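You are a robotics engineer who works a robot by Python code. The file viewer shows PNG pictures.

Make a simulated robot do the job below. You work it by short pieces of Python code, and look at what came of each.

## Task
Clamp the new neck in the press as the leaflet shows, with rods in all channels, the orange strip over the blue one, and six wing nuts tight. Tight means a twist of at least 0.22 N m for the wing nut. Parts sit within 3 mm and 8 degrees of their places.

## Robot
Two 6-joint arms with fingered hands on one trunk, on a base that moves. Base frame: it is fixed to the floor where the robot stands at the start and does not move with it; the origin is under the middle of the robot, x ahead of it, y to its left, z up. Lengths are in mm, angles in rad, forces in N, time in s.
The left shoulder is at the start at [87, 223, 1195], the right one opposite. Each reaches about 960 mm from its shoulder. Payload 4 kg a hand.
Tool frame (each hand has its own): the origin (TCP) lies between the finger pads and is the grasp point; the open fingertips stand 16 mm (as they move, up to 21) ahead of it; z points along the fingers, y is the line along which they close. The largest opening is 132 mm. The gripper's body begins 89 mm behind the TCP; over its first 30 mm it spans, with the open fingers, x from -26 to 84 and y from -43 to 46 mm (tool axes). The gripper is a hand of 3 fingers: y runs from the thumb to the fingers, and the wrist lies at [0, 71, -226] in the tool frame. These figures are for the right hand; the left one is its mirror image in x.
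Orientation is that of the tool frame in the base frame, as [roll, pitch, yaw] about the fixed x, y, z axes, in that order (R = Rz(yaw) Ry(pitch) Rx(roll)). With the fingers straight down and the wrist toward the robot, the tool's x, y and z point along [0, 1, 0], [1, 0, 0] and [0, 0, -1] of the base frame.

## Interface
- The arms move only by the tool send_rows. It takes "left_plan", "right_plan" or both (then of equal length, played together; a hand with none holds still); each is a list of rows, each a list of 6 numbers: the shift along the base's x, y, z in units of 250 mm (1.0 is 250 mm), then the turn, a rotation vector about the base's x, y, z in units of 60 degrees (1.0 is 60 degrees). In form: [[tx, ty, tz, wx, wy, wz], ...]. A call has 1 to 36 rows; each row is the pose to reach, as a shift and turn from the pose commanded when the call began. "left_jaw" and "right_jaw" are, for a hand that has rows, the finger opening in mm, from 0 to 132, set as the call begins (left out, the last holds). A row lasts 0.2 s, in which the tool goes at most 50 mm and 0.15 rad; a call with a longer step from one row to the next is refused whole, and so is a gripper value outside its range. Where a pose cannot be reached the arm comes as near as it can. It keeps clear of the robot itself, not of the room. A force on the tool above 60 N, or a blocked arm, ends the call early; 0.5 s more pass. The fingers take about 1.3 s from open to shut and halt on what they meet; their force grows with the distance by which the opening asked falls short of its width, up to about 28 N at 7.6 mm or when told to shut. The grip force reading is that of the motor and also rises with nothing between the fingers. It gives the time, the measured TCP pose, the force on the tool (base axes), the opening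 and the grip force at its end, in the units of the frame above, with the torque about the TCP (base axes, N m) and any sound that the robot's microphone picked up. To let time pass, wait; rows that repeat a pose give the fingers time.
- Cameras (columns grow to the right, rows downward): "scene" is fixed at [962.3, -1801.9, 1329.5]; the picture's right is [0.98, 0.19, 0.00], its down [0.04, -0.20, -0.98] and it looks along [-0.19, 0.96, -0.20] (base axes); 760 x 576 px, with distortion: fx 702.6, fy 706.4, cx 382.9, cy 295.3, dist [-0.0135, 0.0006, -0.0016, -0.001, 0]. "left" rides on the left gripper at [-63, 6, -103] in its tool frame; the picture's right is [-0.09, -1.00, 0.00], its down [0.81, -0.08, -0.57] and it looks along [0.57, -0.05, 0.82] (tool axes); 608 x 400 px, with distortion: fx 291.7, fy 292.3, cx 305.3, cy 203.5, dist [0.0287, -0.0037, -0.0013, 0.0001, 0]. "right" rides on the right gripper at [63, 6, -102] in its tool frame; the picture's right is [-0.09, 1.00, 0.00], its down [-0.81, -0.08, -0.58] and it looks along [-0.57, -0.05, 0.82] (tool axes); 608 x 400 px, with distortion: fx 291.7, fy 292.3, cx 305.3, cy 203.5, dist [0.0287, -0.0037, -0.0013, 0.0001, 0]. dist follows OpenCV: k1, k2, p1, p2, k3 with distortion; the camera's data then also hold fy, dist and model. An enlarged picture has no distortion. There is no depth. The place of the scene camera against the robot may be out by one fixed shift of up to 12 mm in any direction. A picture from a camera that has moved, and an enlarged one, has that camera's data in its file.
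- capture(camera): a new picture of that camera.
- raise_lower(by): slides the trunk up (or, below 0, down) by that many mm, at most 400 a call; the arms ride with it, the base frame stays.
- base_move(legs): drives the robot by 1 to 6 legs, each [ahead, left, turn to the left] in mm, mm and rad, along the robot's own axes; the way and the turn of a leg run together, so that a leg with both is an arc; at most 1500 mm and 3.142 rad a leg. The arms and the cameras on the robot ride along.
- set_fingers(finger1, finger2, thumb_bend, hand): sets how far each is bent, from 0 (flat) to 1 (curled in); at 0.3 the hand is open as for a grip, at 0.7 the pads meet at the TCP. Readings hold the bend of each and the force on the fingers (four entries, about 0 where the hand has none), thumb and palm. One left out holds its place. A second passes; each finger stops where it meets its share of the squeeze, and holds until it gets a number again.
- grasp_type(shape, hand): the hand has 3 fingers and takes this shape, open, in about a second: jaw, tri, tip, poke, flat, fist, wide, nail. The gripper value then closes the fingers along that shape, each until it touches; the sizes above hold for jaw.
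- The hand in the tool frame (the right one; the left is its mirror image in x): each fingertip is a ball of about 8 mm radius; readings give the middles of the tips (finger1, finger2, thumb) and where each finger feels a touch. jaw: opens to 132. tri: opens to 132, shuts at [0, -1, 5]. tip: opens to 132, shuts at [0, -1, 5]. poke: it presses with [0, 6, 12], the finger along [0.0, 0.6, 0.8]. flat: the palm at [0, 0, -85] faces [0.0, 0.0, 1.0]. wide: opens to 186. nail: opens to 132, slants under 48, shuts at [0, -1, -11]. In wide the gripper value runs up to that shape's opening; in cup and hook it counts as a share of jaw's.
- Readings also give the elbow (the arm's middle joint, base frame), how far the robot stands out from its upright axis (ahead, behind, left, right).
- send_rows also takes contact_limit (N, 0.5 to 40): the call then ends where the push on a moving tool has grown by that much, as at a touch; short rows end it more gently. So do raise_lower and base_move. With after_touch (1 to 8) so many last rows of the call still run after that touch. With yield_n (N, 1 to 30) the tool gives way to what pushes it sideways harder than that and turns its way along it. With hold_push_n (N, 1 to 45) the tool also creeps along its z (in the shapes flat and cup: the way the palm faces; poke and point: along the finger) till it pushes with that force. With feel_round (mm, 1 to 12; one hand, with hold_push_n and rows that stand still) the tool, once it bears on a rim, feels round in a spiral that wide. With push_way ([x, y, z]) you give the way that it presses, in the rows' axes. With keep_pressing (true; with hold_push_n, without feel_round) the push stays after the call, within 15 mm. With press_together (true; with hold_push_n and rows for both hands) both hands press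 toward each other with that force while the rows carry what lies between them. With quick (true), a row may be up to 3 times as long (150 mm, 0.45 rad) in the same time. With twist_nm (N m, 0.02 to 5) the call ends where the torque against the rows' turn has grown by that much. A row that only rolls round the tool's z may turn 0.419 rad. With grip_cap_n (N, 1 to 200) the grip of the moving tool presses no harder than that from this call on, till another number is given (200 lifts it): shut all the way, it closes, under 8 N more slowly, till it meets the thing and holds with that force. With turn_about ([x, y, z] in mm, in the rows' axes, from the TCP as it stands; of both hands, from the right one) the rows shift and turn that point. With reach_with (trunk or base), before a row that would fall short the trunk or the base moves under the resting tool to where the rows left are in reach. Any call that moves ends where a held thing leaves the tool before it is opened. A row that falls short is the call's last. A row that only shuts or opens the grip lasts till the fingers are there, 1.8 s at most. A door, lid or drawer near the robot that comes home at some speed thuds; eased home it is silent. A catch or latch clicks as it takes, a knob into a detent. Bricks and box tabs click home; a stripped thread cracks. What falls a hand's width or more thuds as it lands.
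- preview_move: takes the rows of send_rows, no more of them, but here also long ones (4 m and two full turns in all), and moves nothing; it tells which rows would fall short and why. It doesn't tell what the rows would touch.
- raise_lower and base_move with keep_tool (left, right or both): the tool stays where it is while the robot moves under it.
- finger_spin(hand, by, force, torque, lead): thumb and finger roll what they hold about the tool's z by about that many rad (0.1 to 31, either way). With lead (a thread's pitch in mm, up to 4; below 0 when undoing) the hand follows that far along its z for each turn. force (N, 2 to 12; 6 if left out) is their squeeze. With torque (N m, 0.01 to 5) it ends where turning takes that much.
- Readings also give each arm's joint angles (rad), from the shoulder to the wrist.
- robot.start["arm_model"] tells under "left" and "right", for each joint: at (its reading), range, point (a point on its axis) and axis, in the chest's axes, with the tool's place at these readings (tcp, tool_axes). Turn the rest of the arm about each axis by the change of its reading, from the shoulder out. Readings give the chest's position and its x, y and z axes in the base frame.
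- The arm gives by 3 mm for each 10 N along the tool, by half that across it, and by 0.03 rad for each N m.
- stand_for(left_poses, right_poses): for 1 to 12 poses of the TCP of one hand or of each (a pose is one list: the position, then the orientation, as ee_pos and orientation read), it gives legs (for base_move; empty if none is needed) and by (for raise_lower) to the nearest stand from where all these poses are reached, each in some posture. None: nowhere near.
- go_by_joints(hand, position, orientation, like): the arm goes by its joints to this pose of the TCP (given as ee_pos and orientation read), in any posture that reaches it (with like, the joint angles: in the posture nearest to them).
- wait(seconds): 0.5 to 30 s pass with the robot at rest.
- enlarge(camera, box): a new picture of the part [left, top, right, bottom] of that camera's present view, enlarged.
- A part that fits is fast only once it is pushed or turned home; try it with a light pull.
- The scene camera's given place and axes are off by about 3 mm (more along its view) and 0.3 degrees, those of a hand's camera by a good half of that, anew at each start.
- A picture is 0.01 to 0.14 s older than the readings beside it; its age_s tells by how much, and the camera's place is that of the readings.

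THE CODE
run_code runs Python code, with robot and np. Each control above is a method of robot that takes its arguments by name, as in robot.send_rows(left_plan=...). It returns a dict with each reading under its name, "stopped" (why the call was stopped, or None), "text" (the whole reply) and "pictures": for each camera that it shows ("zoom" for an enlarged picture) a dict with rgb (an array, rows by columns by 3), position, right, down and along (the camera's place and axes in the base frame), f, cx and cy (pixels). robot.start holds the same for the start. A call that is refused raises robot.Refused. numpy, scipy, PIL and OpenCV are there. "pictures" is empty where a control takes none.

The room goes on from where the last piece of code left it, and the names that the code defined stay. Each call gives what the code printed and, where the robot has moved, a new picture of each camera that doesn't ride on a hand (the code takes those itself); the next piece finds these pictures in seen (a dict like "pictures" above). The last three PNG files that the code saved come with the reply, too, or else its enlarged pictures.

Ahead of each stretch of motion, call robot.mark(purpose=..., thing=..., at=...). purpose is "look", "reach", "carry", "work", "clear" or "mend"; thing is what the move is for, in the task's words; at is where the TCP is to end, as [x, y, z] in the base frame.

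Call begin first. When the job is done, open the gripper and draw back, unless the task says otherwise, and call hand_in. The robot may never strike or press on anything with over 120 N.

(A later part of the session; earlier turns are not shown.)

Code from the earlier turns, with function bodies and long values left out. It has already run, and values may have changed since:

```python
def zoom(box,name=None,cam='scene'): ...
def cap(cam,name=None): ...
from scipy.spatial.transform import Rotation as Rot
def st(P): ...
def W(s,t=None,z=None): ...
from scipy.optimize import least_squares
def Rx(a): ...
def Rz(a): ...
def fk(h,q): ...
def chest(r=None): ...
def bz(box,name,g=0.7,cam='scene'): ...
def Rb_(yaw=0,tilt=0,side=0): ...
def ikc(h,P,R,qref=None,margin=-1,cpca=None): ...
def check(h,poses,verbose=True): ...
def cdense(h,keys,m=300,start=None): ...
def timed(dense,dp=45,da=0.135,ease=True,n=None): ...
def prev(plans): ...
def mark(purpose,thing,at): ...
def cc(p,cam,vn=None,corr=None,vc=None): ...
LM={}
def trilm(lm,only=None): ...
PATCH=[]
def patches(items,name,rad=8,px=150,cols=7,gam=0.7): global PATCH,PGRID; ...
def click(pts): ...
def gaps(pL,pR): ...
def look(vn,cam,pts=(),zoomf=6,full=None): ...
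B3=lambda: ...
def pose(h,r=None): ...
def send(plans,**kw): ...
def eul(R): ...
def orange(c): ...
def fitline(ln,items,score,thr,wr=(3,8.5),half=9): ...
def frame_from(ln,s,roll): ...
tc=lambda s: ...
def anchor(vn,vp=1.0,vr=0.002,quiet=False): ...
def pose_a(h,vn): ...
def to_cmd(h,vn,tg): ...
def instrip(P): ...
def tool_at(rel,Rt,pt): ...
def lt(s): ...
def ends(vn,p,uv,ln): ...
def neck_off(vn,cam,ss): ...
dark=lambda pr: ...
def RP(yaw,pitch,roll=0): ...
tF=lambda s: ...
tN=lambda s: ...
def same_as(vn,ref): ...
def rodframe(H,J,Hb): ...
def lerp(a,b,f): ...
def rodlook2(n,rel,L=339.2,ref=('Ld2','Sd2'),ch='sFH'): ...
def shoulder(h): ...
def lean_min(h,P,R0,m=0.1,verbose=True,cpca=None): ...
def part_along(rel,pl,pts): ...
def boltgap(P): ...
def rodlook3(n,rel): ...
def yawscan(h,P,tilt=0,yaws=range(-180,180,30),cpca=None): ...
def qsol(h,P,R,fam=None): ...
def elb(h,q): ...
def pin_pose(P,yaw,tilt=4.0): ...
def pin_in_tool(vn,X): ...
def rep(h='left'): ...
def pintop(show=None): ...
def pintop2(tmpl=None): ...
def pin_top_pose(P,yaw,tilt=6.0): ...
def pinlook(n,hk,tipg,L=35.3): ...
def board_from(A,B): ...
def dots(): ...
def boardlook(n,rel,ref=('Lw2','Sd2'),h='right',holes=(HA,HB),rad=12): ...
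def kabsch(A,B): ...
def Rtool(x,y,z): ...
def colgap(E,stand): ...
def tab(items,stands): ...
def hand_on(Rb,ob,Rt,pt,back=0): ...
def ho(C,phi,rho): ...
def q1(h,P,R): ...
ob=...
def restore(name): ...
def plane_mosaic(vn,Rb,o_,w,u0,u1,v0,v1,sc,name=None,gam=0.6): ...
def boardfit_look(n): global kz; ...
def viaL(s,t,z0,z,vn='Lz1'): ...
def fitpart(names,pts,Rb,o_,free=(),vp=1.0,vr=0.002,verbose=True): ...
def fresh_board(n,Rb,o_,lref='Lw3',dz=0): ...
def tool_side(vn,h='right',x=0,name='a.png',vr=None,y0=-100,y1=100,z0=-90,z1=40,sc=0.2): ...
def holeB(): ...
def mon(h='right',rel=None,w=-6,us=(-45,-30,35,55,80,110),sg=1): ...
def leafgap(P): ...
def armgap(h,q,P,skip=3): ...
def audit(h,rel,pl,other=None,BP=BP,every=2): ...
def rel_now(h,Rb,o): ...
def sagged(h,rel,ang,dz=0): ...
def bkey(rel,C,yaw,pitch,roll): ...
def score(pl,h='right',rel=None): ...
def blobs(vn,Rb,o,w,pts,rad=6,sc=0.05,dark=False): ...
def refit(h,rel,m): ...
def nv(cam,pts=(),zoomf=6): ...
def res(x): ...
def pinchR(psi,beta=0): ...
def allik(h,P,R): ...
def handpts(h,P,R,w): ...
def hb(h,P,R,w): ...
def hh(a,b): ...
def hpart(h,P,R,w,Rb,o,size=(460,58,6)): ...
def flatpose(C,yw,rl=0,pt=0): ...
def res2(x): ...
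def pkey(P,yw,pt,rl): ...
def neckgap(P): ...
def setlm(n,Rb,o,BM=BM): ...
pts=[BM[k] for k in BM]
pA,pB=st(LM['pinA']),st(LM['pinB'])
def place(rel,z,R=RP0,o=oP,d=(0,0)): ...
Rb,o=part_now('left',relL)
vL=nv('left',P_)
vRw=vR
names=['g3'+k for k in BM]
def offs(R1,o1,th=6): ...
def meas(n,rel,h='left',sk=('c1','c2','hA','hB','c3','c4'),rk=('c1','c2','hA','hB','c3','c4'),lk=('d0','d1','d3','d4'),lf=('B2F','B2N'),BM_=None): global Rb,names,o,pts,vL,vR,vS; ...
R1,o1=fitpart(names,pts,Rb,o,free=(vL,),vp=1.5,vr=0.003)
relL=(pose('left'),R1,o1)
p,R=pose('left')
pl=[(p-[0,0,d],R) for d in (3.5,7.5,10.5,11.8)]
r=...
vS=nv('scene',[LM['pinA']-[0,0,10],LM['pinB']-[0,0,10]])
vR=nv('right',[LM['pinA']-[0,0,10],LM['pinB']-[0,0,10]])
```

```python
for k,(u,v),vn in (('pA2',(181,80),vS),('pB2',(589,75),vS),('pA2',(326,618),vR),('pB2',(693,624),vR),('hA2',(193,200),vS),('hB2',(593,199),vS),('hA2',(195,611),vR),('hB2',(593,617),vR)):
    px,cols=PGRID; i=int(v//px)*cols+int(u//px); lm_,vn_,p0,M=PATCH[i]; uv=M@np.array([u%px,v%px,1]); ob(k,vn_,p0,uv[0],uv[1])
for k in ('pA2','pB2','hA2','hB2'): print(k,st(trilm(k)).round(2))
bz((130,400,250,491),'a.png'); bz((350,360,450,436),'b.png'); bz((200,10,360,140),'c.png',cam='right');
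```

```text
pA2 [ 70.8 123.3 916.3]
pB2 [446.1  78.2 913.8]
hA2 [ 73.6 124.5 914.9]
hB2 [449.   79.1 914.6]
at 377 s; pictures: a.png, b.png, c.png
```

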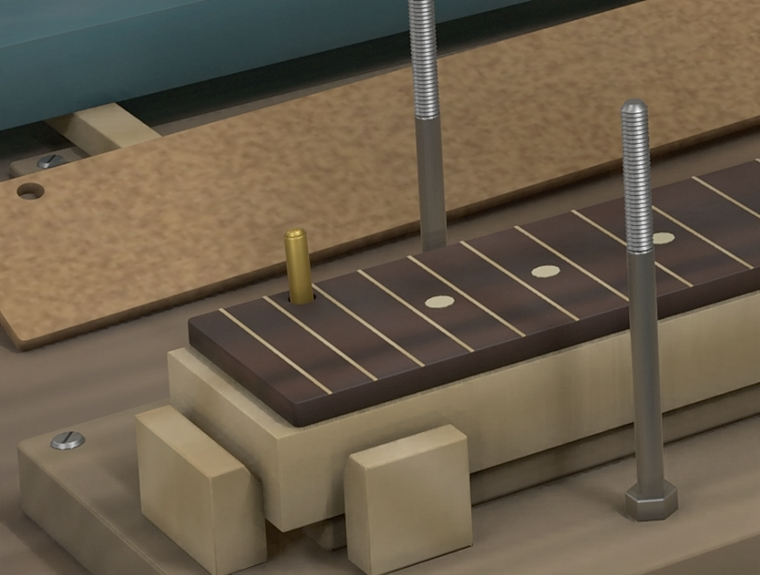

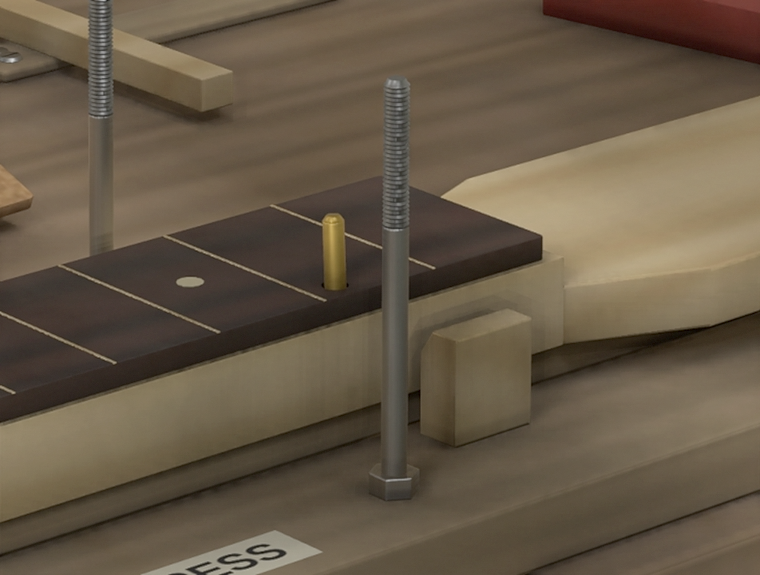

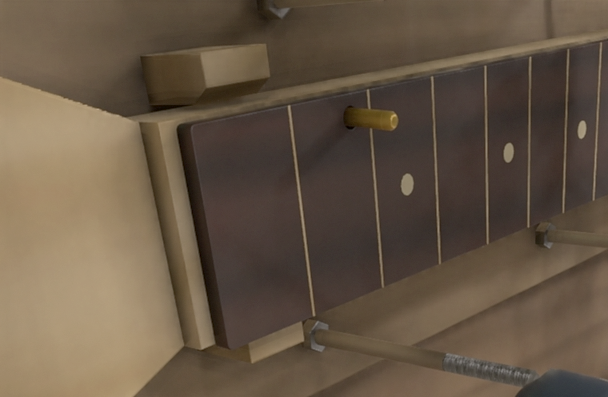

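```python
for k in ('pA2','pB2','hA2','hB2'): print(k,st(trilm(k,only=(vS,vR))).round(2))
LM['nk1']=W(515,71,909.3); LM['nk2']=W(515,129,909.3); LM['nk3']=W(43,71,909.3); LM['nk4']=W(43,129,909.3)
LM['kk1']=W(517,329,886); LM['kk2']=W(510,272,872); LM['kkB']=W(452,279,874)
ks=['nk1','nk2','nk3','nk4','kk1','kk2','kkB']
look(vS,'scene',[LM[k] for k in ks]); look(vR,'right',[LM[k] for k in ks])
patches([(k,vS) for k in ks]+[(k,vR) for k in ks if k not in('nk3','nk4')],'a.png',rad=12,px=200,cols=6)
bz((110,355,370,470),'b.png'); bz((230,150,420,280),'c.png',cam='right');
```

```text
pA2 [ 73.3 125.2 931.3]
pB2 [448.9  79.8 931.4]
hA2 [ 73.6 124.5 914.9]
hB2 [449.   79.1 914.6]
at 377 s; pictures: a.png, b.png, c.png
```

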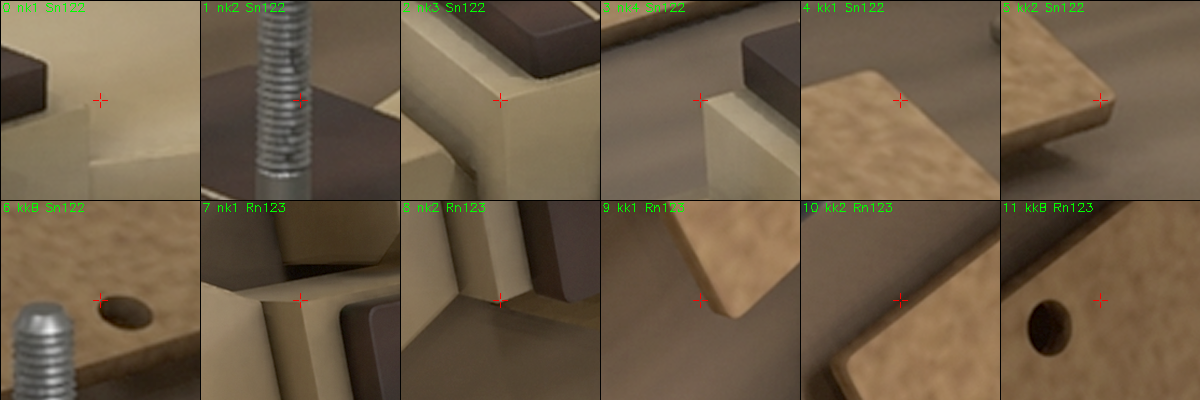

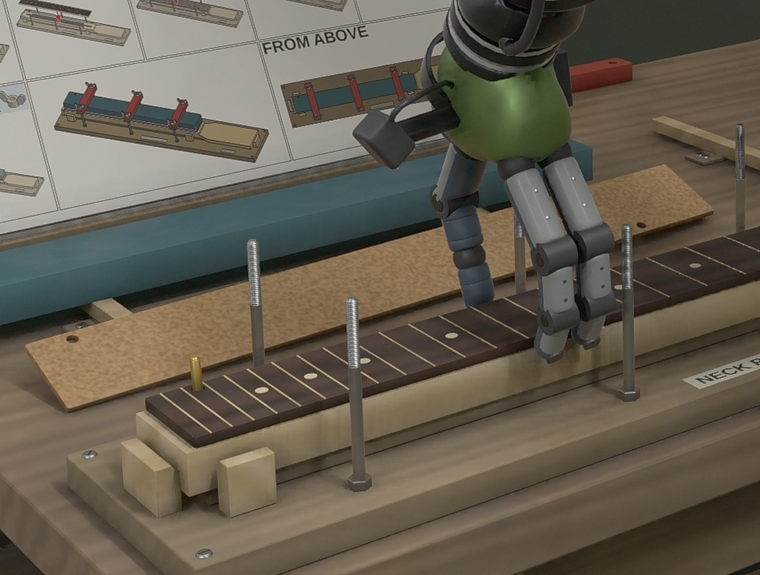

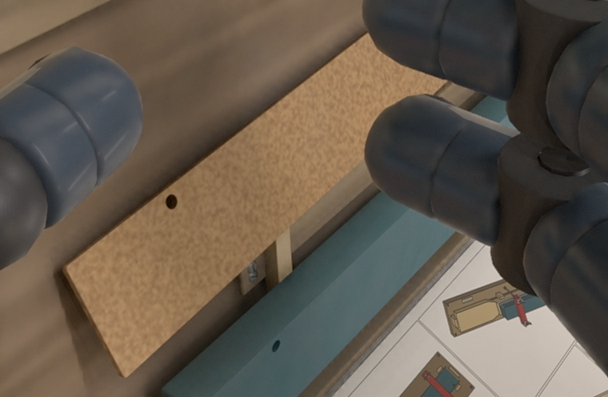

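```python
zS=cc(zoom([110,355,370,470]),'scene',vS); zR=cc(zoom([230,150,420,280],cam='right'),'right',vR)
KM={'c1':(0,29,0),'c2':(0,-29,0),'hA':(25.2,23,0),'c3':(460,-29,0),'c4':(460,29,0),'hB':(400,-23,0)}
obs=[(zS,np.array(KM[k],float),u,v) for k,(u,v) in {'c1':(25,344),'c2':(68,408),'hA':(72,339),'c4':(666,164),'c3':(714,211),'hB':(641,225)}.items()]+[(zR,np.array(KM[k],float),u,v) for k,(u,v) in {'c3':(65,268),'c4':(126,377),'hB':(171,201)}.items()]
so=least_squares(res,[55,270,872,3,0,15]); print(so.x.round(1),so.fun.round(1)); Rk=RP(*so.x[3:6]); ok_=so.x[:3]
setlm('k5',Rk,ok_,KM); look(vS,'scene',[LM['k5'+k] for k in KM]); look(vR,'right',[LM['k5'+k] for k in KM]); vL=nv('left',[LM['k5'+k] for k in KM]+[LM[k] for k in ('B2F','B2N')])
patches([('k5'+k,vS) for k in KM]+[('k5'+k,vR) for k in ('c3','c4','hB')]+[('k5'+k,vL) for k in ('c3','c4','hB')]+[(k,vL) for k in ('B2F','B2N')],'a.png',rad=9,px=200,cols=6); cap('left','c.png');
```

```text
[ 56.8 287.5 872.4   2.2   0.8  21. ] [-0.6  0.1  0.2  0.6  0.6 -0.9 -1.6 -0.3  0.5 -1.   0.1  0.8  0.5 -1.3 -0.8  1.1 -0.2 -0. ]
at 377 s; pictures: a.png, c.png
```

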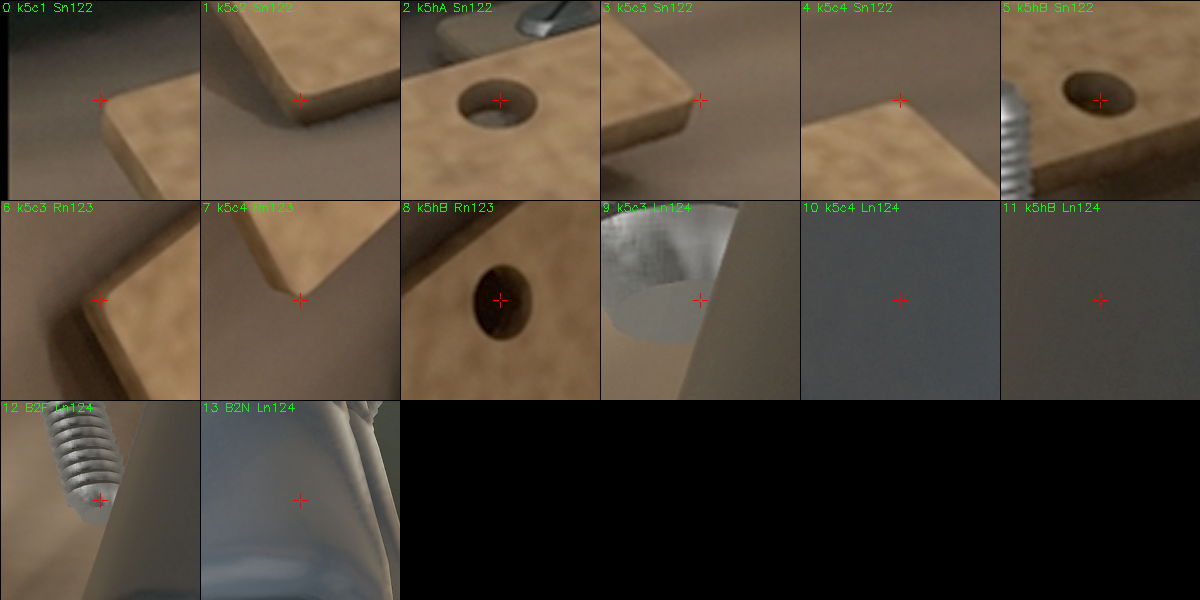

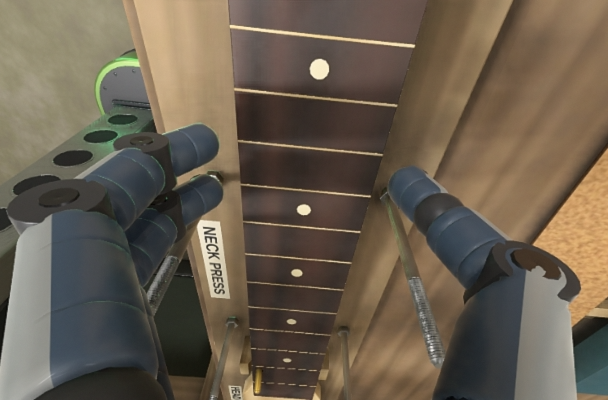

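```python
click([(100,102),(298,97),(497,103),(694,95),(903,100),(1099,94),(97,300),(300,299),(502,302)])
Rk,ok_=fitpart(['k5'+k for k in KM],[KM[k] for k in KM],Rk,ok_); print(ok_.round(2),np.rad2deg(Rot.from_matrix(Rk).as_euler('ZYX')).round(2))
tool_side(vL,'left',0,'b.png',y0=-100,y1=100,z0=-70,z1=30,sc=0.18)
yc,oc=board_from(np.r_[st(LM['uA'])[:2],0],np.r_[st(LM['uB'])[:2],0]); print(yc,oc); Rc=Rz(np.deg2rad(yc)); oc=oc+[0,0,898.3]
CM={'c1':(0,29,0),'c2':(0,-29,0),'c2b':(0,-29,-24),'hA':(25.2,23,0),'c3':(460,-29,0),'c3b':(460,-29,-24),'c4':(460,29,0),'hB':(400,-23,0)}
setlm('u5',Rc,oc,CM); look(vS,'scene',[LM['u5'+k] for k in CM]); look(vR,'right',[LM['u5'+k] for k in CM])
patches([('u5'+k,vS) for k in ('c1','c2','c2b','hA','c3','hB')]+[('u5'+k,vR) for k in ('c3','c3b','c4','hB')],'a.png',rad=9,px=200,cols=6)
```

```text
res [-0.5, -0.1, 0.0, 0.4, 0.4, -0.5, 1.9, 0.5, 2.0, 0.3, -0.8, 0.1, -0.4, 0.7, 0.3, 1.0, -0.1, -0.3] {}
[ 56.8 288.1 872.2] [ 2.1 -0.9 20.6]
0.15253035338099546 [ 23.5 402.5   0. ]
at 377 s; pictures: b.png, a.png
```

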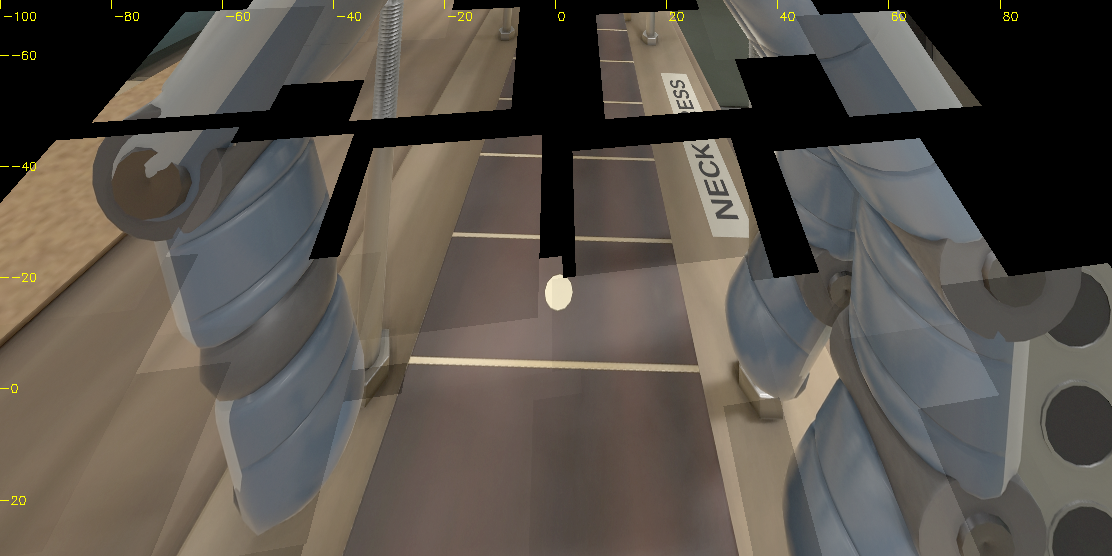

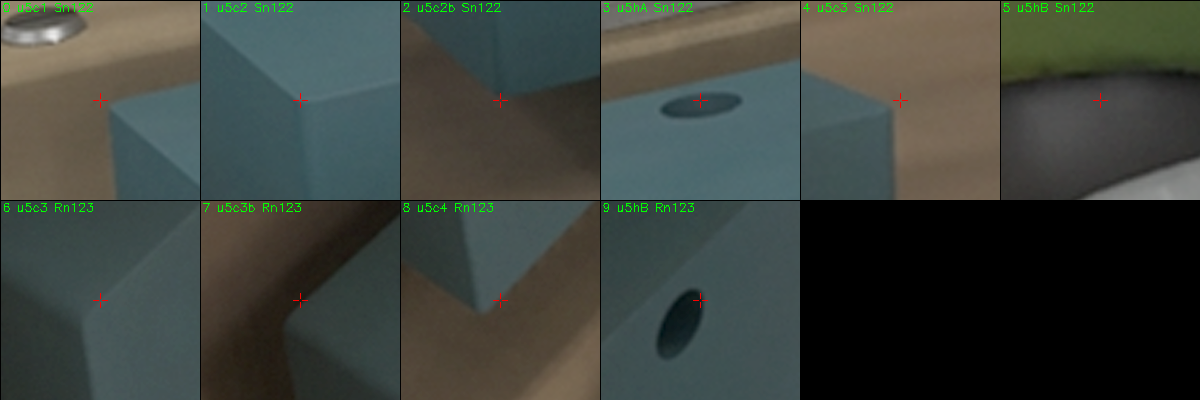

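```python
cp,ca=chest()
def tips_at(P,R,w): return np.array([st(P+R@v) for v in ([-12,w/2+8,4.9],[12,w/2+8,4.9],[0,-w/2-9,4])])
Rt=Rb_(180.5,-11); wq=40
Ppr=W(255,283,886); Ppr=Ppr+W(0,0,0)*0+B3()@(np.array([255,256.8,877.2])-tips_at(Ppr,Rt,wq)[:2].mean(0)); print(st(Ppr).round(1),tips_at(Ppr,Rt,wq).round(1))
p,R=pose('left'); keys=[(p+[0,0,45],R),(W(246,112,1003),Rb_(180,-2,-2)),(W(250,185,1012),Rb_(180,-7)),(W(254,265,960),Rt),(Ppr+[0,0,17],Rt)]
pl=timed(cdense('left',keys),dp=38); check('left',pl); print([hb('left',a,b,72 if i<5 else 45) for i,(a,b) in enumerate(pl)]); g=gaps(pl,[]); ok=prev({'left':pl})
print([round(colgap(st(ca@fk('left',ikc('left',a,b))[2]+cp),(635.5,-228))) for a,b in pl])
```

```text
[254.8 283.3 887.4] [[243.  256.7 877.2]
 [267.  256.9 877.2]
 [254.5 312.6 889. ]]
  left: 10 rows, min margin 0.50 at 2, max dq 0.14, elbow z>= 1205, end q [0.48, -0.04, 0.0, 1.45, 0.6, -0.66, 2.34]
[np.float64(7.0), np.float64(10.9), np.float64(33.8), np.float64(35.8), np.float64(20.0), np.float64(31.3), np.float64(41.7), np.float64(49.9), np.float64(56.7), np.float64(58.2)]
  arm gap 215 at 9
every row is in reach
[26, 22, 17, 33, 55, 75, 94, 113, 124, 128]
at 377 s; pictures: scene
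```

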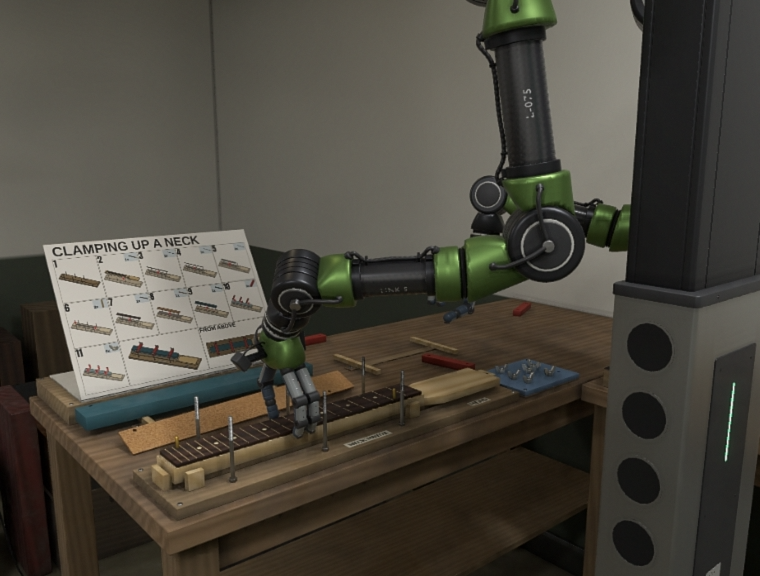

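```python
p,R=pose('left'); keys=[(W(245,101,965),R),(W(245,112,1006),Rb_(180,-2,-2)),(W(250,185,1015),Rb_(180,-7)),(W(254,265,962),Rt),(Ppr+[0,0,17],Rt)]
pl=timed(cdense('left',keys),dp=32); check('left',pl); print([hb('left',a,b,72) for i,(a,b) in enumerate(pl)])
if prev({'left':pl}):
    mark('reach','cork',Ppr); r=send({'left':pl})
    vL=nv('left',[W(Rk@[u,v,0]+ok_) for u in range(140,461,40) for v in (-29,29)]+[LM['k5hB']]); plane_mosaic(vL,Rk,ok_,0,120,480,-45,45,0.3,'a.png'); cap('left','c.png')
```

```text
left: 12 rows, min margin 0.50 at 3, max dq 0.12, elbow z>= 1205, end q [0.48, -0.04, 0.0, 1.45, 0.6, -0.66, 2.34]
[np.float64(8.2), np.float64(11.2), np.float64(22.5), np.float64(42.8), np.float64(34.7), np.float64(23.2), np.float64(23.7), np.float64(28.0), np.float64(37.8), np.float64(45.4), np.float64(50.1), np.float64(51.2)]
every row is in reach
t 379.5 stopped: None base [ 635.5 -228.1] -0.2 chest z 1580.9
  left [254.75, 284.07, 904.04] yaw/tilt/side [-179.68, -10.74, -0.03] F [-1.2, -0.1, 0.0] T [-0.02, 0.01, -0.05] w 71.4 gf 0.1 q [0.47, -0.04, 0.0, 1.45, 0.59, -0.67, 2.35]
  >> ["left joints allow a turn about the tool's z of: [5.76, -0.349]"]
   miss left [-0.02, 0.72, -0.31] mrad [-4.5, -0.5, -3.2]
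at 379 s; pictures: scene, a.png, c.png
```

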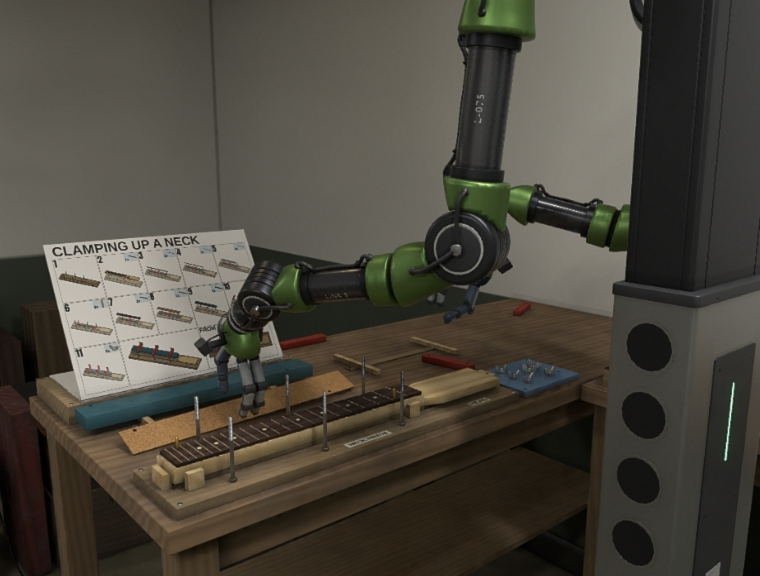

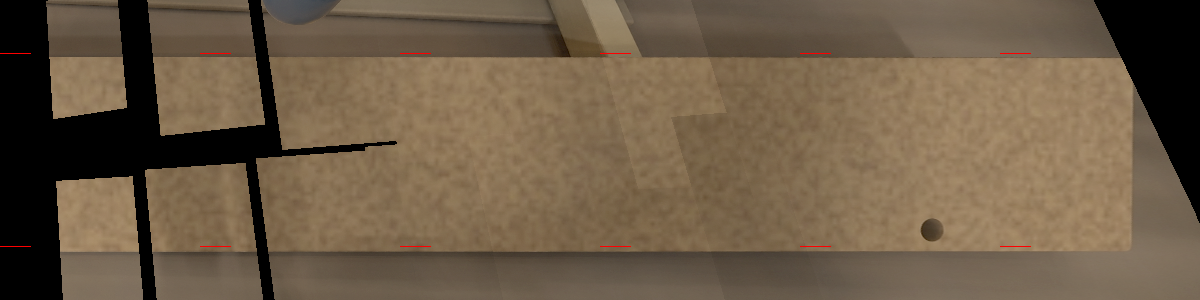

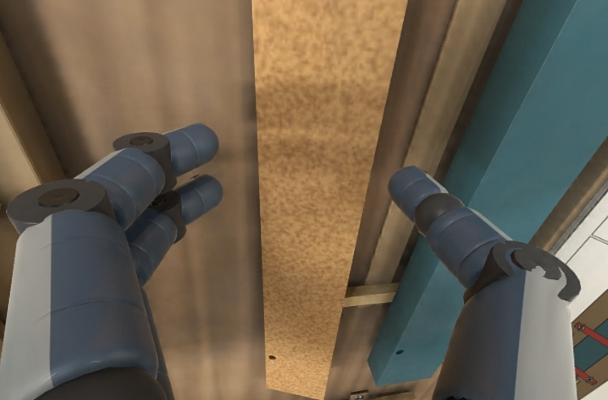

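```python
zL=cc(bz((320,200,460,330),'b.png',cam='left'),'left',vL); vR=nv('right'); same_as(vR,vRw); zR=cc(bz((275,210,325,250),'c.png',cam='right'),'right',vR)
zS=cc(bz((125,405,175,443),'a.png'),'scene',vS)
```

```text
at 379 s; pictures: b.png, c.png, a.png
```

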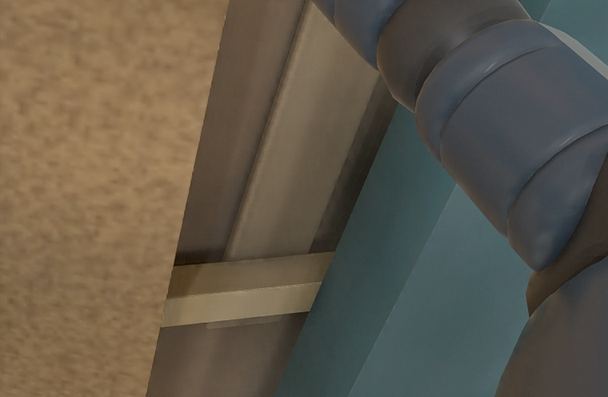

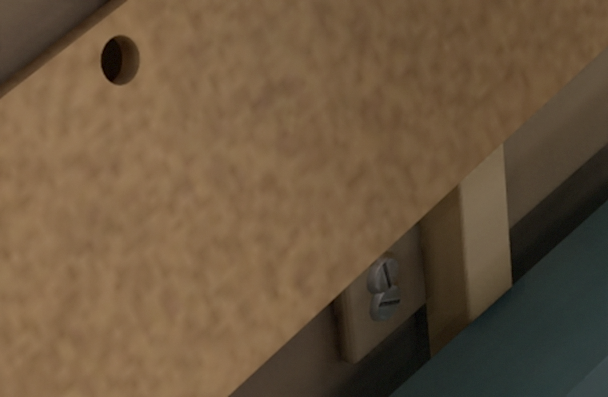

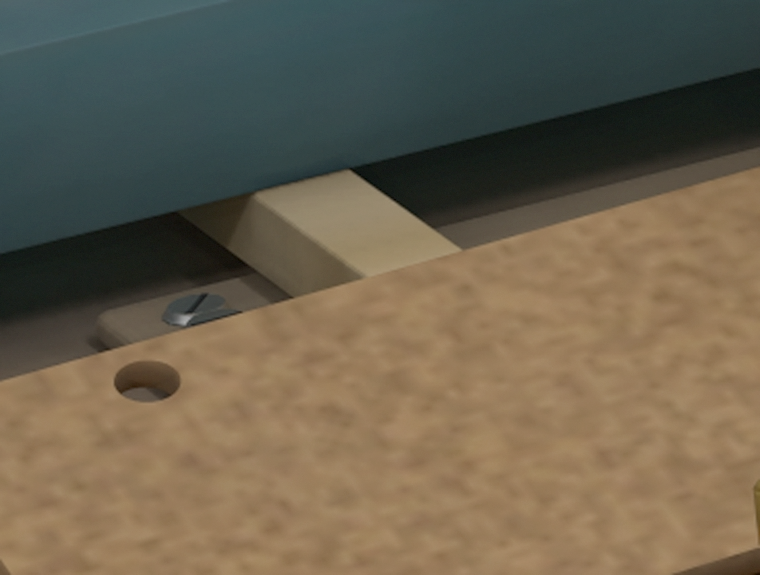

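```python
Pp2=Ppr+B3()@[0,-1.1,-0.3]; p,R=pose('left')
pl=[(Pp2+[0,0,d],Rt) for d in (15,11,6,2.5,0.5,0)]
mark('mend','cork',Pp2); r=send({'left':pl},left_jaw=40,contact_limit=4); rep('left')
cap('left','c.png'); bz((110,365,370,470),'a.png'); bz((205,365,285,426),'b.png');
```

```text
t 381.0 stopped: None base [ 635.5 -228. ] -0.2 chest z 1580.9
  left [252.96, 281.21, 886.78] yaw/tilt/side [-179.66, -10.84, -0.02] F [-0.2, 0.4, 0.7] T [0.06, -0.01, 0.03] w 39.4 gf 0.1 q [0.48, -0.03, 0.0, 1.39, 0.64, -0.63, 2.29]
  >> ["left joints allow a turn about the tool's z of: [5.76, -0.349]"]
   miss left [-1.8, -1.04, -0.27] mrad [-2.8, -0.4, -2.8]
381.0 [0.58, 0.58, 0.58] [[-12.5, 28.2, 6.2], [12.1, 28.2, 4.7], [0.7, -29.5, 4.6]] [None, None, [0.7, -31.4, 14.9]] [0.0, 0.1, 0.0, 0.1, 0.4, 0.0] [-0.4, 0.1, 0.7]
at 381 s; pictures: scene, c.png, a.png, b.png
```

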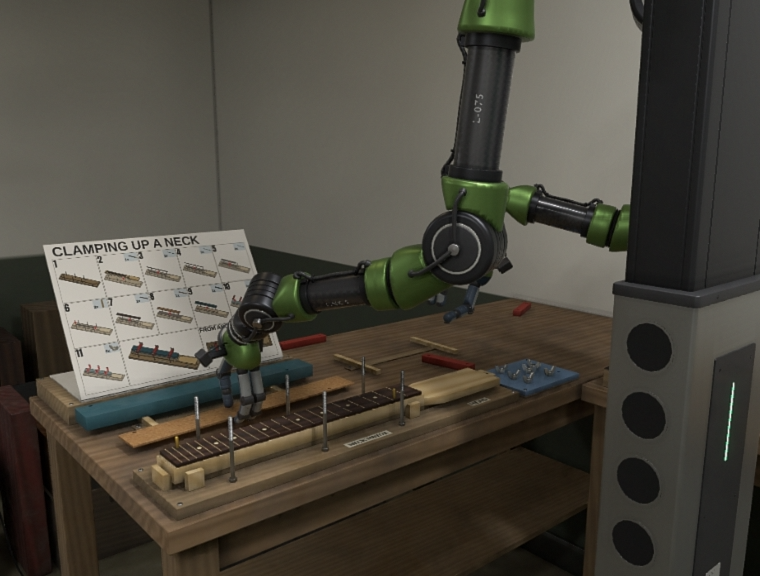

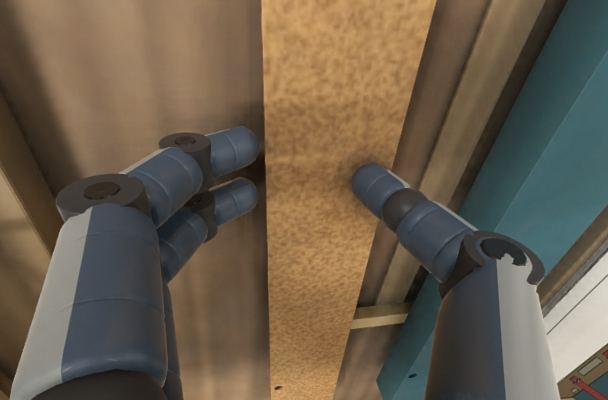

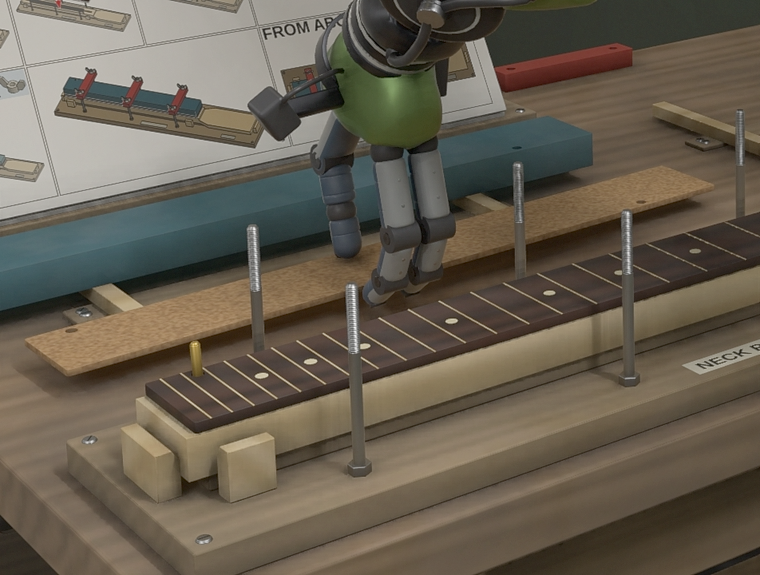

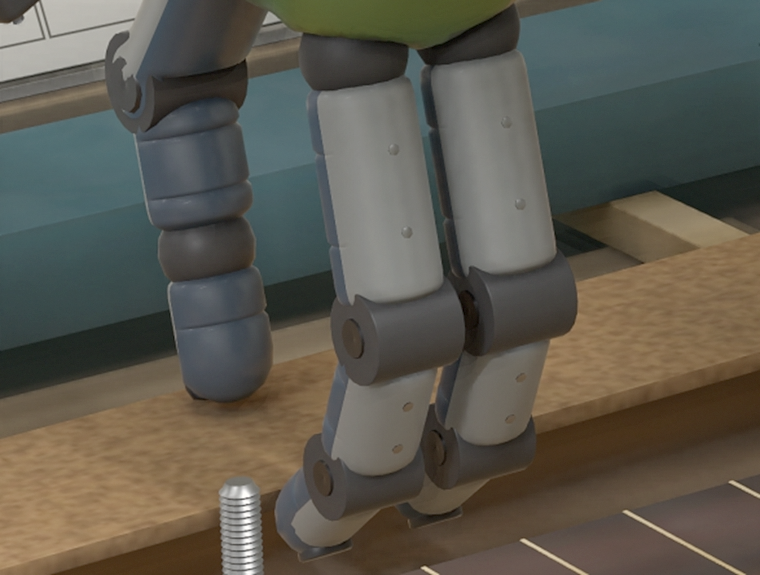

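```python
Rk=RP(2.1,0,2); ok_=np.array([56.8,288,877.5]); setlm('k6',Rk,ok_,KM)
vS=nv('scene',[LM['k6'+k] for k in KM]); vR=nv('right',[LM['k6'+k] for k in KM]); same_as(vR,vRw); vL=nv('left',[LM['k6hB']])
patches([('k6'+k,vS) for k in KM]+[('k6'+k,vR) for k in ('c3','c4','hB')]+[('k6hB',vL)],'a.png',rad=9,px=200,cols=6)
rel_=(pose('left'),Rk,ok_); mL=mon('left',rel_,w=0,us=(-55,-45,-35,-25,60,100,170,190))
```

```text
(station, farther by, centre): [(-55, 1.25, -0.75), (-45, 1.35, -0.72), (-35, 1.35, -0.68), (-25, 1.25, -0.65), (60, 0.67, -0.55), (100, 1.35, -0.22), (170, 1.45, -0.05), (190, 1.54, 0.02)]
at 381 s; pictures: a.png
```

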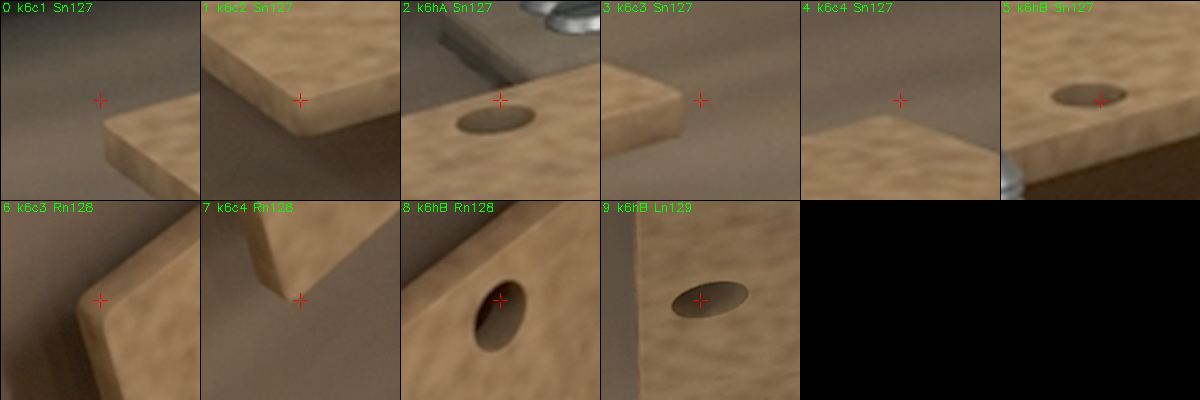

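```python
click([(102,122),(298,98),(496,119),(685,95),(892,113),(1089,95),(102,311),(293,304),(500,316)])
Rk,ok_=fitpart(['k6'+k for k in KM],[KM[k] for k in KM],Rk,ok_); print(ok_.round(2),np.rad2deg(Rot.from_matrix(Rk).as_euler('ZYX')).round(2))
rel_=(pose('left'),Rk,ok_); mL=mon('left',rel_,w=0,us=(-55,-45,-35,-25,100,170,190)); rel_=refit('left',rel_,mL)
p,R=pose('left'); print(np.array([rel_[1].T@(st(p+R@v)-rel_[2]) for v in ([-12,28.2,5],[12,28.2,5],[0,-29.5,4.4],[0,-31.4,14.9])]).round(1))
for u in (53,198,230,328): print(u,(Rk@[u,0,0]+ok_).round(1))
```

```text
res [-1.2, -0.6, 0.0, 0.9, 0.6, -0.4, 1.2, -0.3, 0.7, 1.4, -0.9, 0.2, -0.9, 0.0, 0.4, 0.6, 0.3, -1.1] {}
[ 56.8 288.7 876.2] [ 2.2 -0.1  0.2]
   (station, farther by, centre): [(-55, -0.85, -1.15), (-45, -0.85, -1.15), (-35, -0.85, -1.15), (-25, -0.85, -1.15), (100, -1.32, -1.18), (170, -0.94, -1.08), (190, -0.38, -0.98)]
   pitch 0.03 depth -0.88 yaw 0.03 side -1.14
[[182.8 -40.3  -0.6]
 [206.8 -41.1  -0.6]
 [196.7  15.9  10.6]
 [196.8  19.7   0.7]]
53 [109.8 290.8 876.3]
198 [254.7 296.4 876.4]
230 [286.7 297.6 876.5]
328 [384.6 301.4 876.6]
at 381 s; pictures: 2520_zoom.png, 2521_zoom.png, 2522_zoom.png
```

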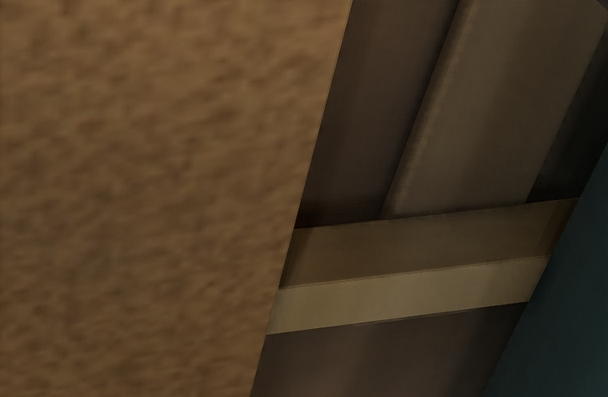

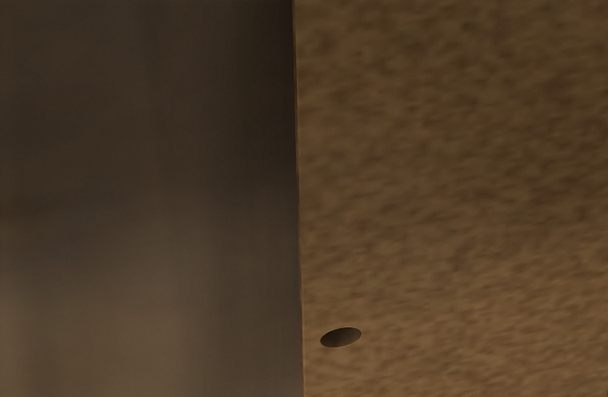

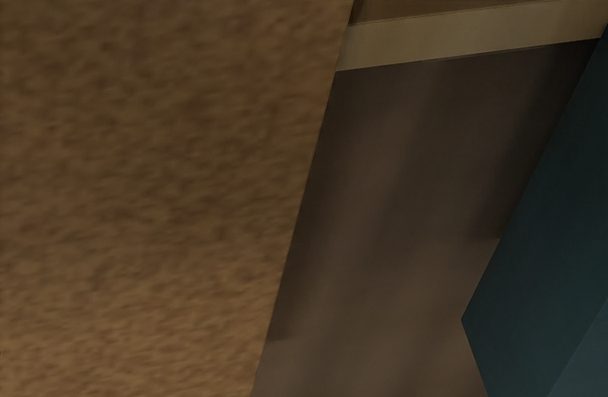

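```python
p,R=pose('left'); d=B3()@[0,13.5,-0.4]
r=send({'left':[(p+d*f_,R) for f_ in (0.25,0.55,0.85,1.0)]},contact_limit=5); rep('left')
Rk=RP(1.5,0,0); ok_=np.array([56.8,301.5,876.3]); setlm('k7',Rk,ok_,KM)
vS=nv('scene',[LM['k7'+k] for k in KM]); vR=nv('right',[LM['k7'+k] for k in KM]); same_as(vR,vRw)
patches([('k7'+k,vS) for k in KM]+[('k7'+k,vR) for k in ('c3','c4','hB')],'a.png',rad=14,px=200,cols=6); cap('left','c.png');
```

```text
t 382.3 stopped: None base [ 635.5 -228. ] -0.2 chest z 1580.9
  left [253.16, 295.08, 886.83] yaw/tilt/side [-179.63, -10.87, 0.04] F [-0.3, 1.0, 0.3] T [-0.02, -0.01, 0.01] w 40.4 gf 0.1 q [0.46, 0.0, 0.0, 1.35, 0.63, -0.61, 2.31]
  >> ["left joints allow a turn about the tool's z of: [5.76, -0.349]"]
   miss left [0.19, 0.37, 0.45] mrad [0.5, 1.0, 0.7]
382.3 [0.58, 0.58, 0.58] [[-12.5, 28.2, 6.2], [12.1, 28.2, 4.7], [0.6, -29.6, 3.7]] None [0.0, 0.0, 0.1, 0.0, 0.0, 0.1] [-1.0, 0.4, 0.3]
at 382 s; pictures: scene, a.png, c.png
```

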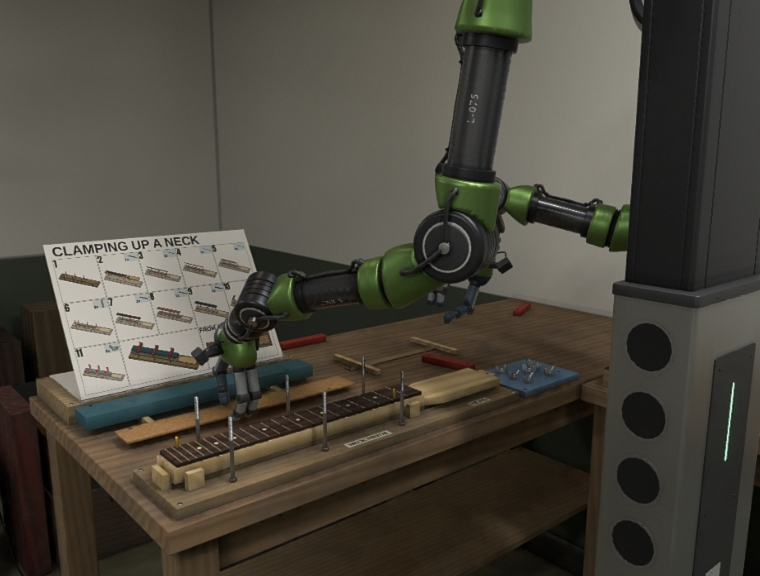

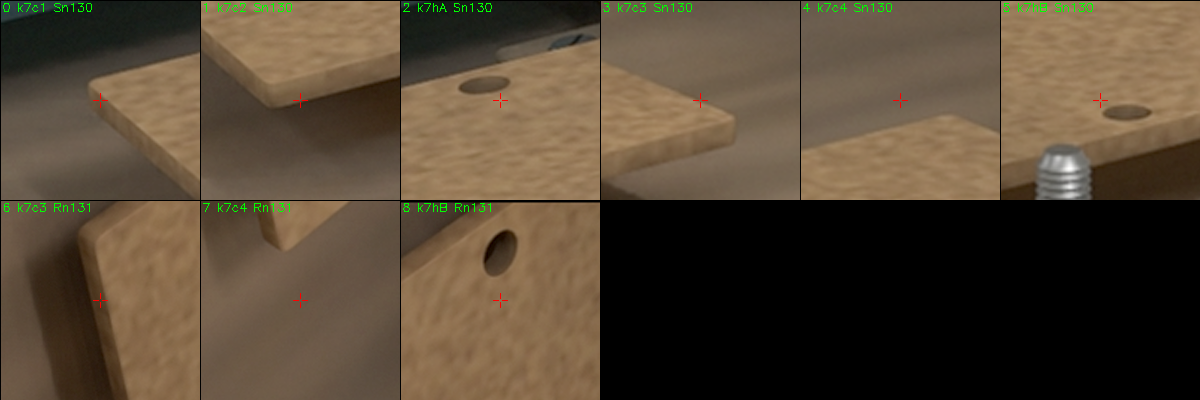

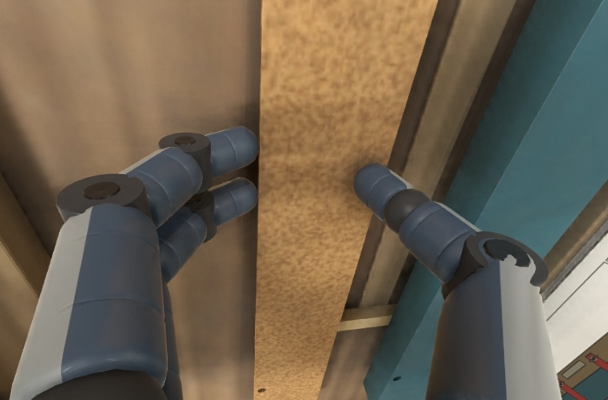

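```python
click([(86,83),(272,84),(484,85),(737,118),(952,113),(1127,112),(93,237),(287,254),(500,253)])
Rk,ok_=fitpart(['k7'+k for k in KM],[KM[k] for k in KM],Rk,ok_); print(ok_.round(2),np.rad2deg(Rot.from_matrix(Rk).as_euler('ZYX')).round(2))
for u in (53,198,230,328): print(u,(Rk@[u,0,0]+ok_).round(1))
yk=Rot.from_matrix(Rk).as_euler('ZYX')[0]; Rk=Rz(yk); ok_[2]=876.4
rel_=(pose('left'),Rk,ok_); mL=mon('left',rel_,w=0,us=(-55,-45,-35,-25,100,170,190)); rel_=refit('left',rel_,mL); RkL,okL=rel_[1],rel_[2]
RtK=np.diag([1.,-1,-1])@Rx(np.deg2rad(0.7)); print([(RtK@np.array(v)).round(2).tolist() for v in ([0,37,4.9],[0,-38,4.0])])
tg=hand_on(RkL,okL,RtK,np.array([198,-1.0,3.7])); print(st(tg[0]).round(1),tips_at(*tg,65).round(1))
p,R=pose('left'); keys=[(p+[0,0,5],R),(tg[0]+B3()@[0,-2,19],lerp((p,R),tg,0.6)[1]),(tg[0]+[0,0,10],tg[1]),(tg[0]+[0,0,2.5],tg[1])]
pl=timed(cdense('left',keys),dp=6,da=0.06); check('left',pl)
for i,(a,b) in enumerate(pl): print(i,tips_at(a,b,65)[1:].round(1).tolist(),hpart('left',a,b,65,RkL,okL,(460,58,3)),hpart('left',a,b,65,Rc,oc,(460,58,24)))
```

```text
res [0.2, -0.7, -1.1, 1.0, 1.2, -0.4, 0.6, -0.1, 1.4, 1.5, -1.0, -0.0, -1.2, -0.0, 0.3, 0.8, 0.2, -1.2] {}
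[ 56.5 309.  876.4] [-0.7 -0.   0.1]
53 [109.5 308.3 876.4]
198 [254.5 306.5 876.5]
230 [286.5 306.1 876.6]
328 [384.5 304.9 876.6]
   (station, farther by, centre): [(-55, -1.22, -0.25), (-45, -1.22, -0.25), (-35, -1.22, -0.25), (-25, -1.22, -0.25), (100, -0.94, -0.28), (170, -0.94, -0.33), (190, -1.32, -0.48)]
   pitch 0.03 depth -1.18 yaw -0.04 side -0.27
[[0.0, -36.94, -5.35], [0.0, 38.05, -3.54]]
[254.5 305.2 881.3] [[241.9 264.9 875.9]
 [265.9 264.6 875.9]
 [255.  346.8 877.8]]
  left: 8 rows, min margin 0.48 at 4, max dq 0.08, elbow z>= 1207, end q [0.41, 0.12, 0.0, 1.25, 0.4, -0.75, 2.51]
0 [[265.4, 256.3, 877.7], [252.9, 336.6, 894.1]] 4.7 20.9
1 [[265.6, 257.5, 883.6], [253.2, 338.0, 898.7]] 9.4 22.1
2 [[266.1, 260.9, 889.1], [254.2, 342.2, 900.3]] 8.9 19.1
3 [[266.2, 263.5, 892.2], [254.8, 345.3, 898.9]] 8.7 14.7
4 [[266.0, 264.4, 889.1], [255.0, 346.5, 891.9]] 5.7 7.7
5 [[265.9, 264.6, 884.0], [255.0, 346.8, 885.9]] 2.7 3.8
6 [[265.9, 264.6, 880.1], [255.0, 346.8, 882.0]] 2.1 2.5
7 [[265.9, 264.6, 878.4], [255.0, 346.8, 880.3]] 1.7 2.3
at 382 s; pictures: 2545_zoom.png, 2546_zoom.png, 2547_zoom.png
```

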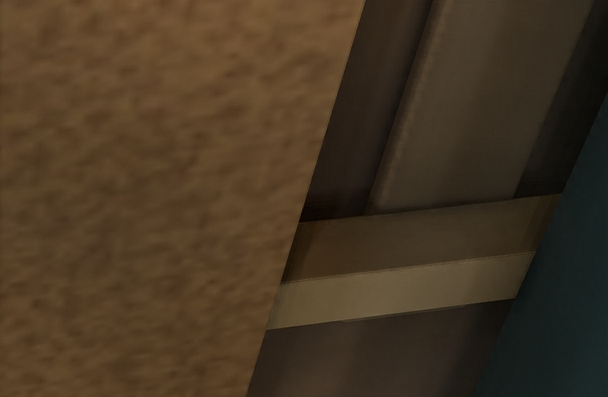

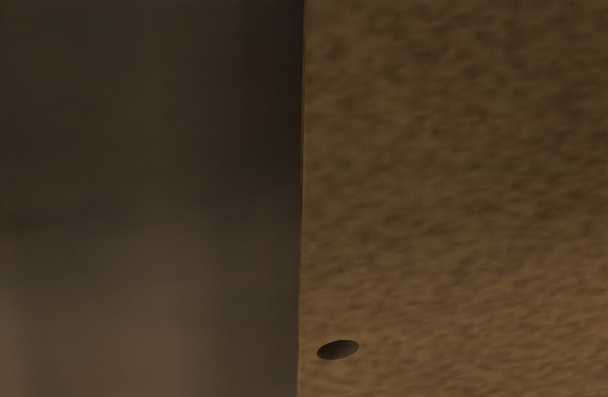

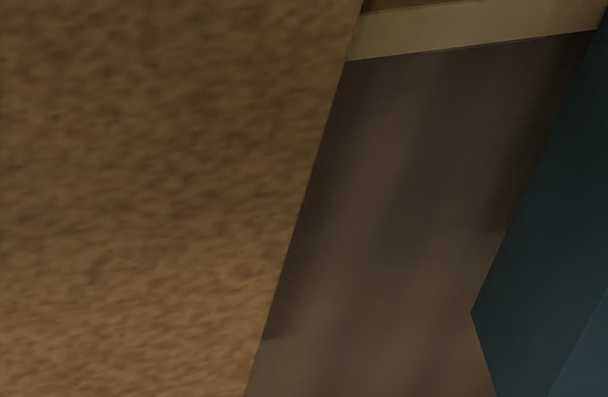

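```python
RtK=np.diag([1.,-1,-1])@Rx(np.deg2rad(-0.7))
tg=hand_on(RkL,okL,RtK,np.array([198,-1.0,3.7])); print(st(tg[0]).round(1),tips_at(*tg,65).round(1))
p,R=pose('left'); keys=[(p+[0,0,5],R),(tg[0]+B3()@[0,-2,18],lerp((p,R),tg,0.6)[1]),(tg[0]+[0,0,10],tg[1]),tg]
pl=timed(cdense('left',keys),dp=6,da=0.06); check('left',pl); print([(hpart('left',a,b,65,RkL,okL,(460,58,3)),hpart('left',a,b,65,Rc,oc,(460,58,24))) for a,b in pl])
if prev({'left':pl}):
    mark('reach','cork',tg[0]); r=send({'left':pl[:2]}); r=send({'left':pl[2:]},left_jaw=65); rep('left')
    rel_=(pose('left'),RkL,okL); mL=mon('left',rel_,w=0,us=(-55,-45,-35,-25,60,100,170,190)); rel_=refit('left',rel_,mL)
    p,R=pose('left'); print(np.array([rel_[1].T@(st(p+R@v)-rel_[2]) for v in ([-12,37,4.9],[12,37,4.9],[0,-38,4.0])]).round(1))
    cap('left','c.png'); bz((215,385,275,430),'b.png')
```

```text
[254.5 305.2 881.3] [[241.9 264.8 876.9]
 [265.9 264.5 876.9]
 [255.  346.7 876.8]]
  left: 9 rows, min margin 0.46 at 5, max dq 0.08, elbow z>= 1207, end q [0.41, 0.14, 0.0, 1.23, 0.38, -0.76, 2.53]
[(4.5, 20.7), (8.9, 21.9), (8.9, 18.6), (8.6, 14.7), (6.9, 9.3), (2.9, 4.0), (2.0, 2.1), (1.4, 1.9), (1.4, 1.4)]
every row is in reach
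t 383.2 stopped: None base [ 635.5 -228. ] -0.2 chest z 1580.9
  left [254.31, 296.36, 893.46] yaw/tilt/side [-179.76, -10.49, 0.23] F [-0.8, -0.5, -0.2] T [-0.02, 0.05, -0.03] w 40.4 gf 0.1 q [0.46, 0.0, 0.0, 1.38, 0.59, -0.63, 2.35]
  >> ["left joints allow a turn about the tool's z of: [5.76, -0.175]"]
   miss left [0.93, 0.11, -1.48] mrad [7.8, 3.2, -0.3]
t 385.0 stopped: None base [ 635.5 -228.1] -0.2 chest z 1580.9
  left [254.4, 305.25, 882.33] yaw/tilt/side [179.68, 1.1, -0.24] F [-0.6, 0.3, -0.1] T [0.0, -0.02, -0.01] w 64.3 gf 0.1 q [0.41, 0.14, 0.0, 1.23, 0.37, -0.77, 2.55]
  >> ["left joints allow a turn about the tool's z of: [2.269, -0.175]"]
   miss left [-0.08, 0.03, 1.06] mrad [-7.1, -4.6, 7.8]
385.0 [0.5, 0.51, 0.51] [[-11.7, 39.6, 5.1], [12.0, 40.5, 5.4], [0.1, -41.2, 4.1]] None [0.0, 0.1, 0.1, 0.1, 0.0, 0.0] [-0.6, -0.3, -0.1]
   (station, farther by, centre): [(-55, 0.19, 0.67), (-45, 0.19, 0.67), (-35, 0.19, 0.62), (-25, 0.09, 0.6), (60, 0.0, 0.32), (100, -0.28, 0.2), (170, -0.28, -0.0), (190, -0.18, -0.07)]
   pitch -0.11 depth 0.08 yaw -0.18 side 0.51
[[186.4 -38.7   0.6]
 [210.4 -38.4   0.7]
 [197.5  36.4   0.1]]
at 385 s; pictures: scene, c.png, b.png
```

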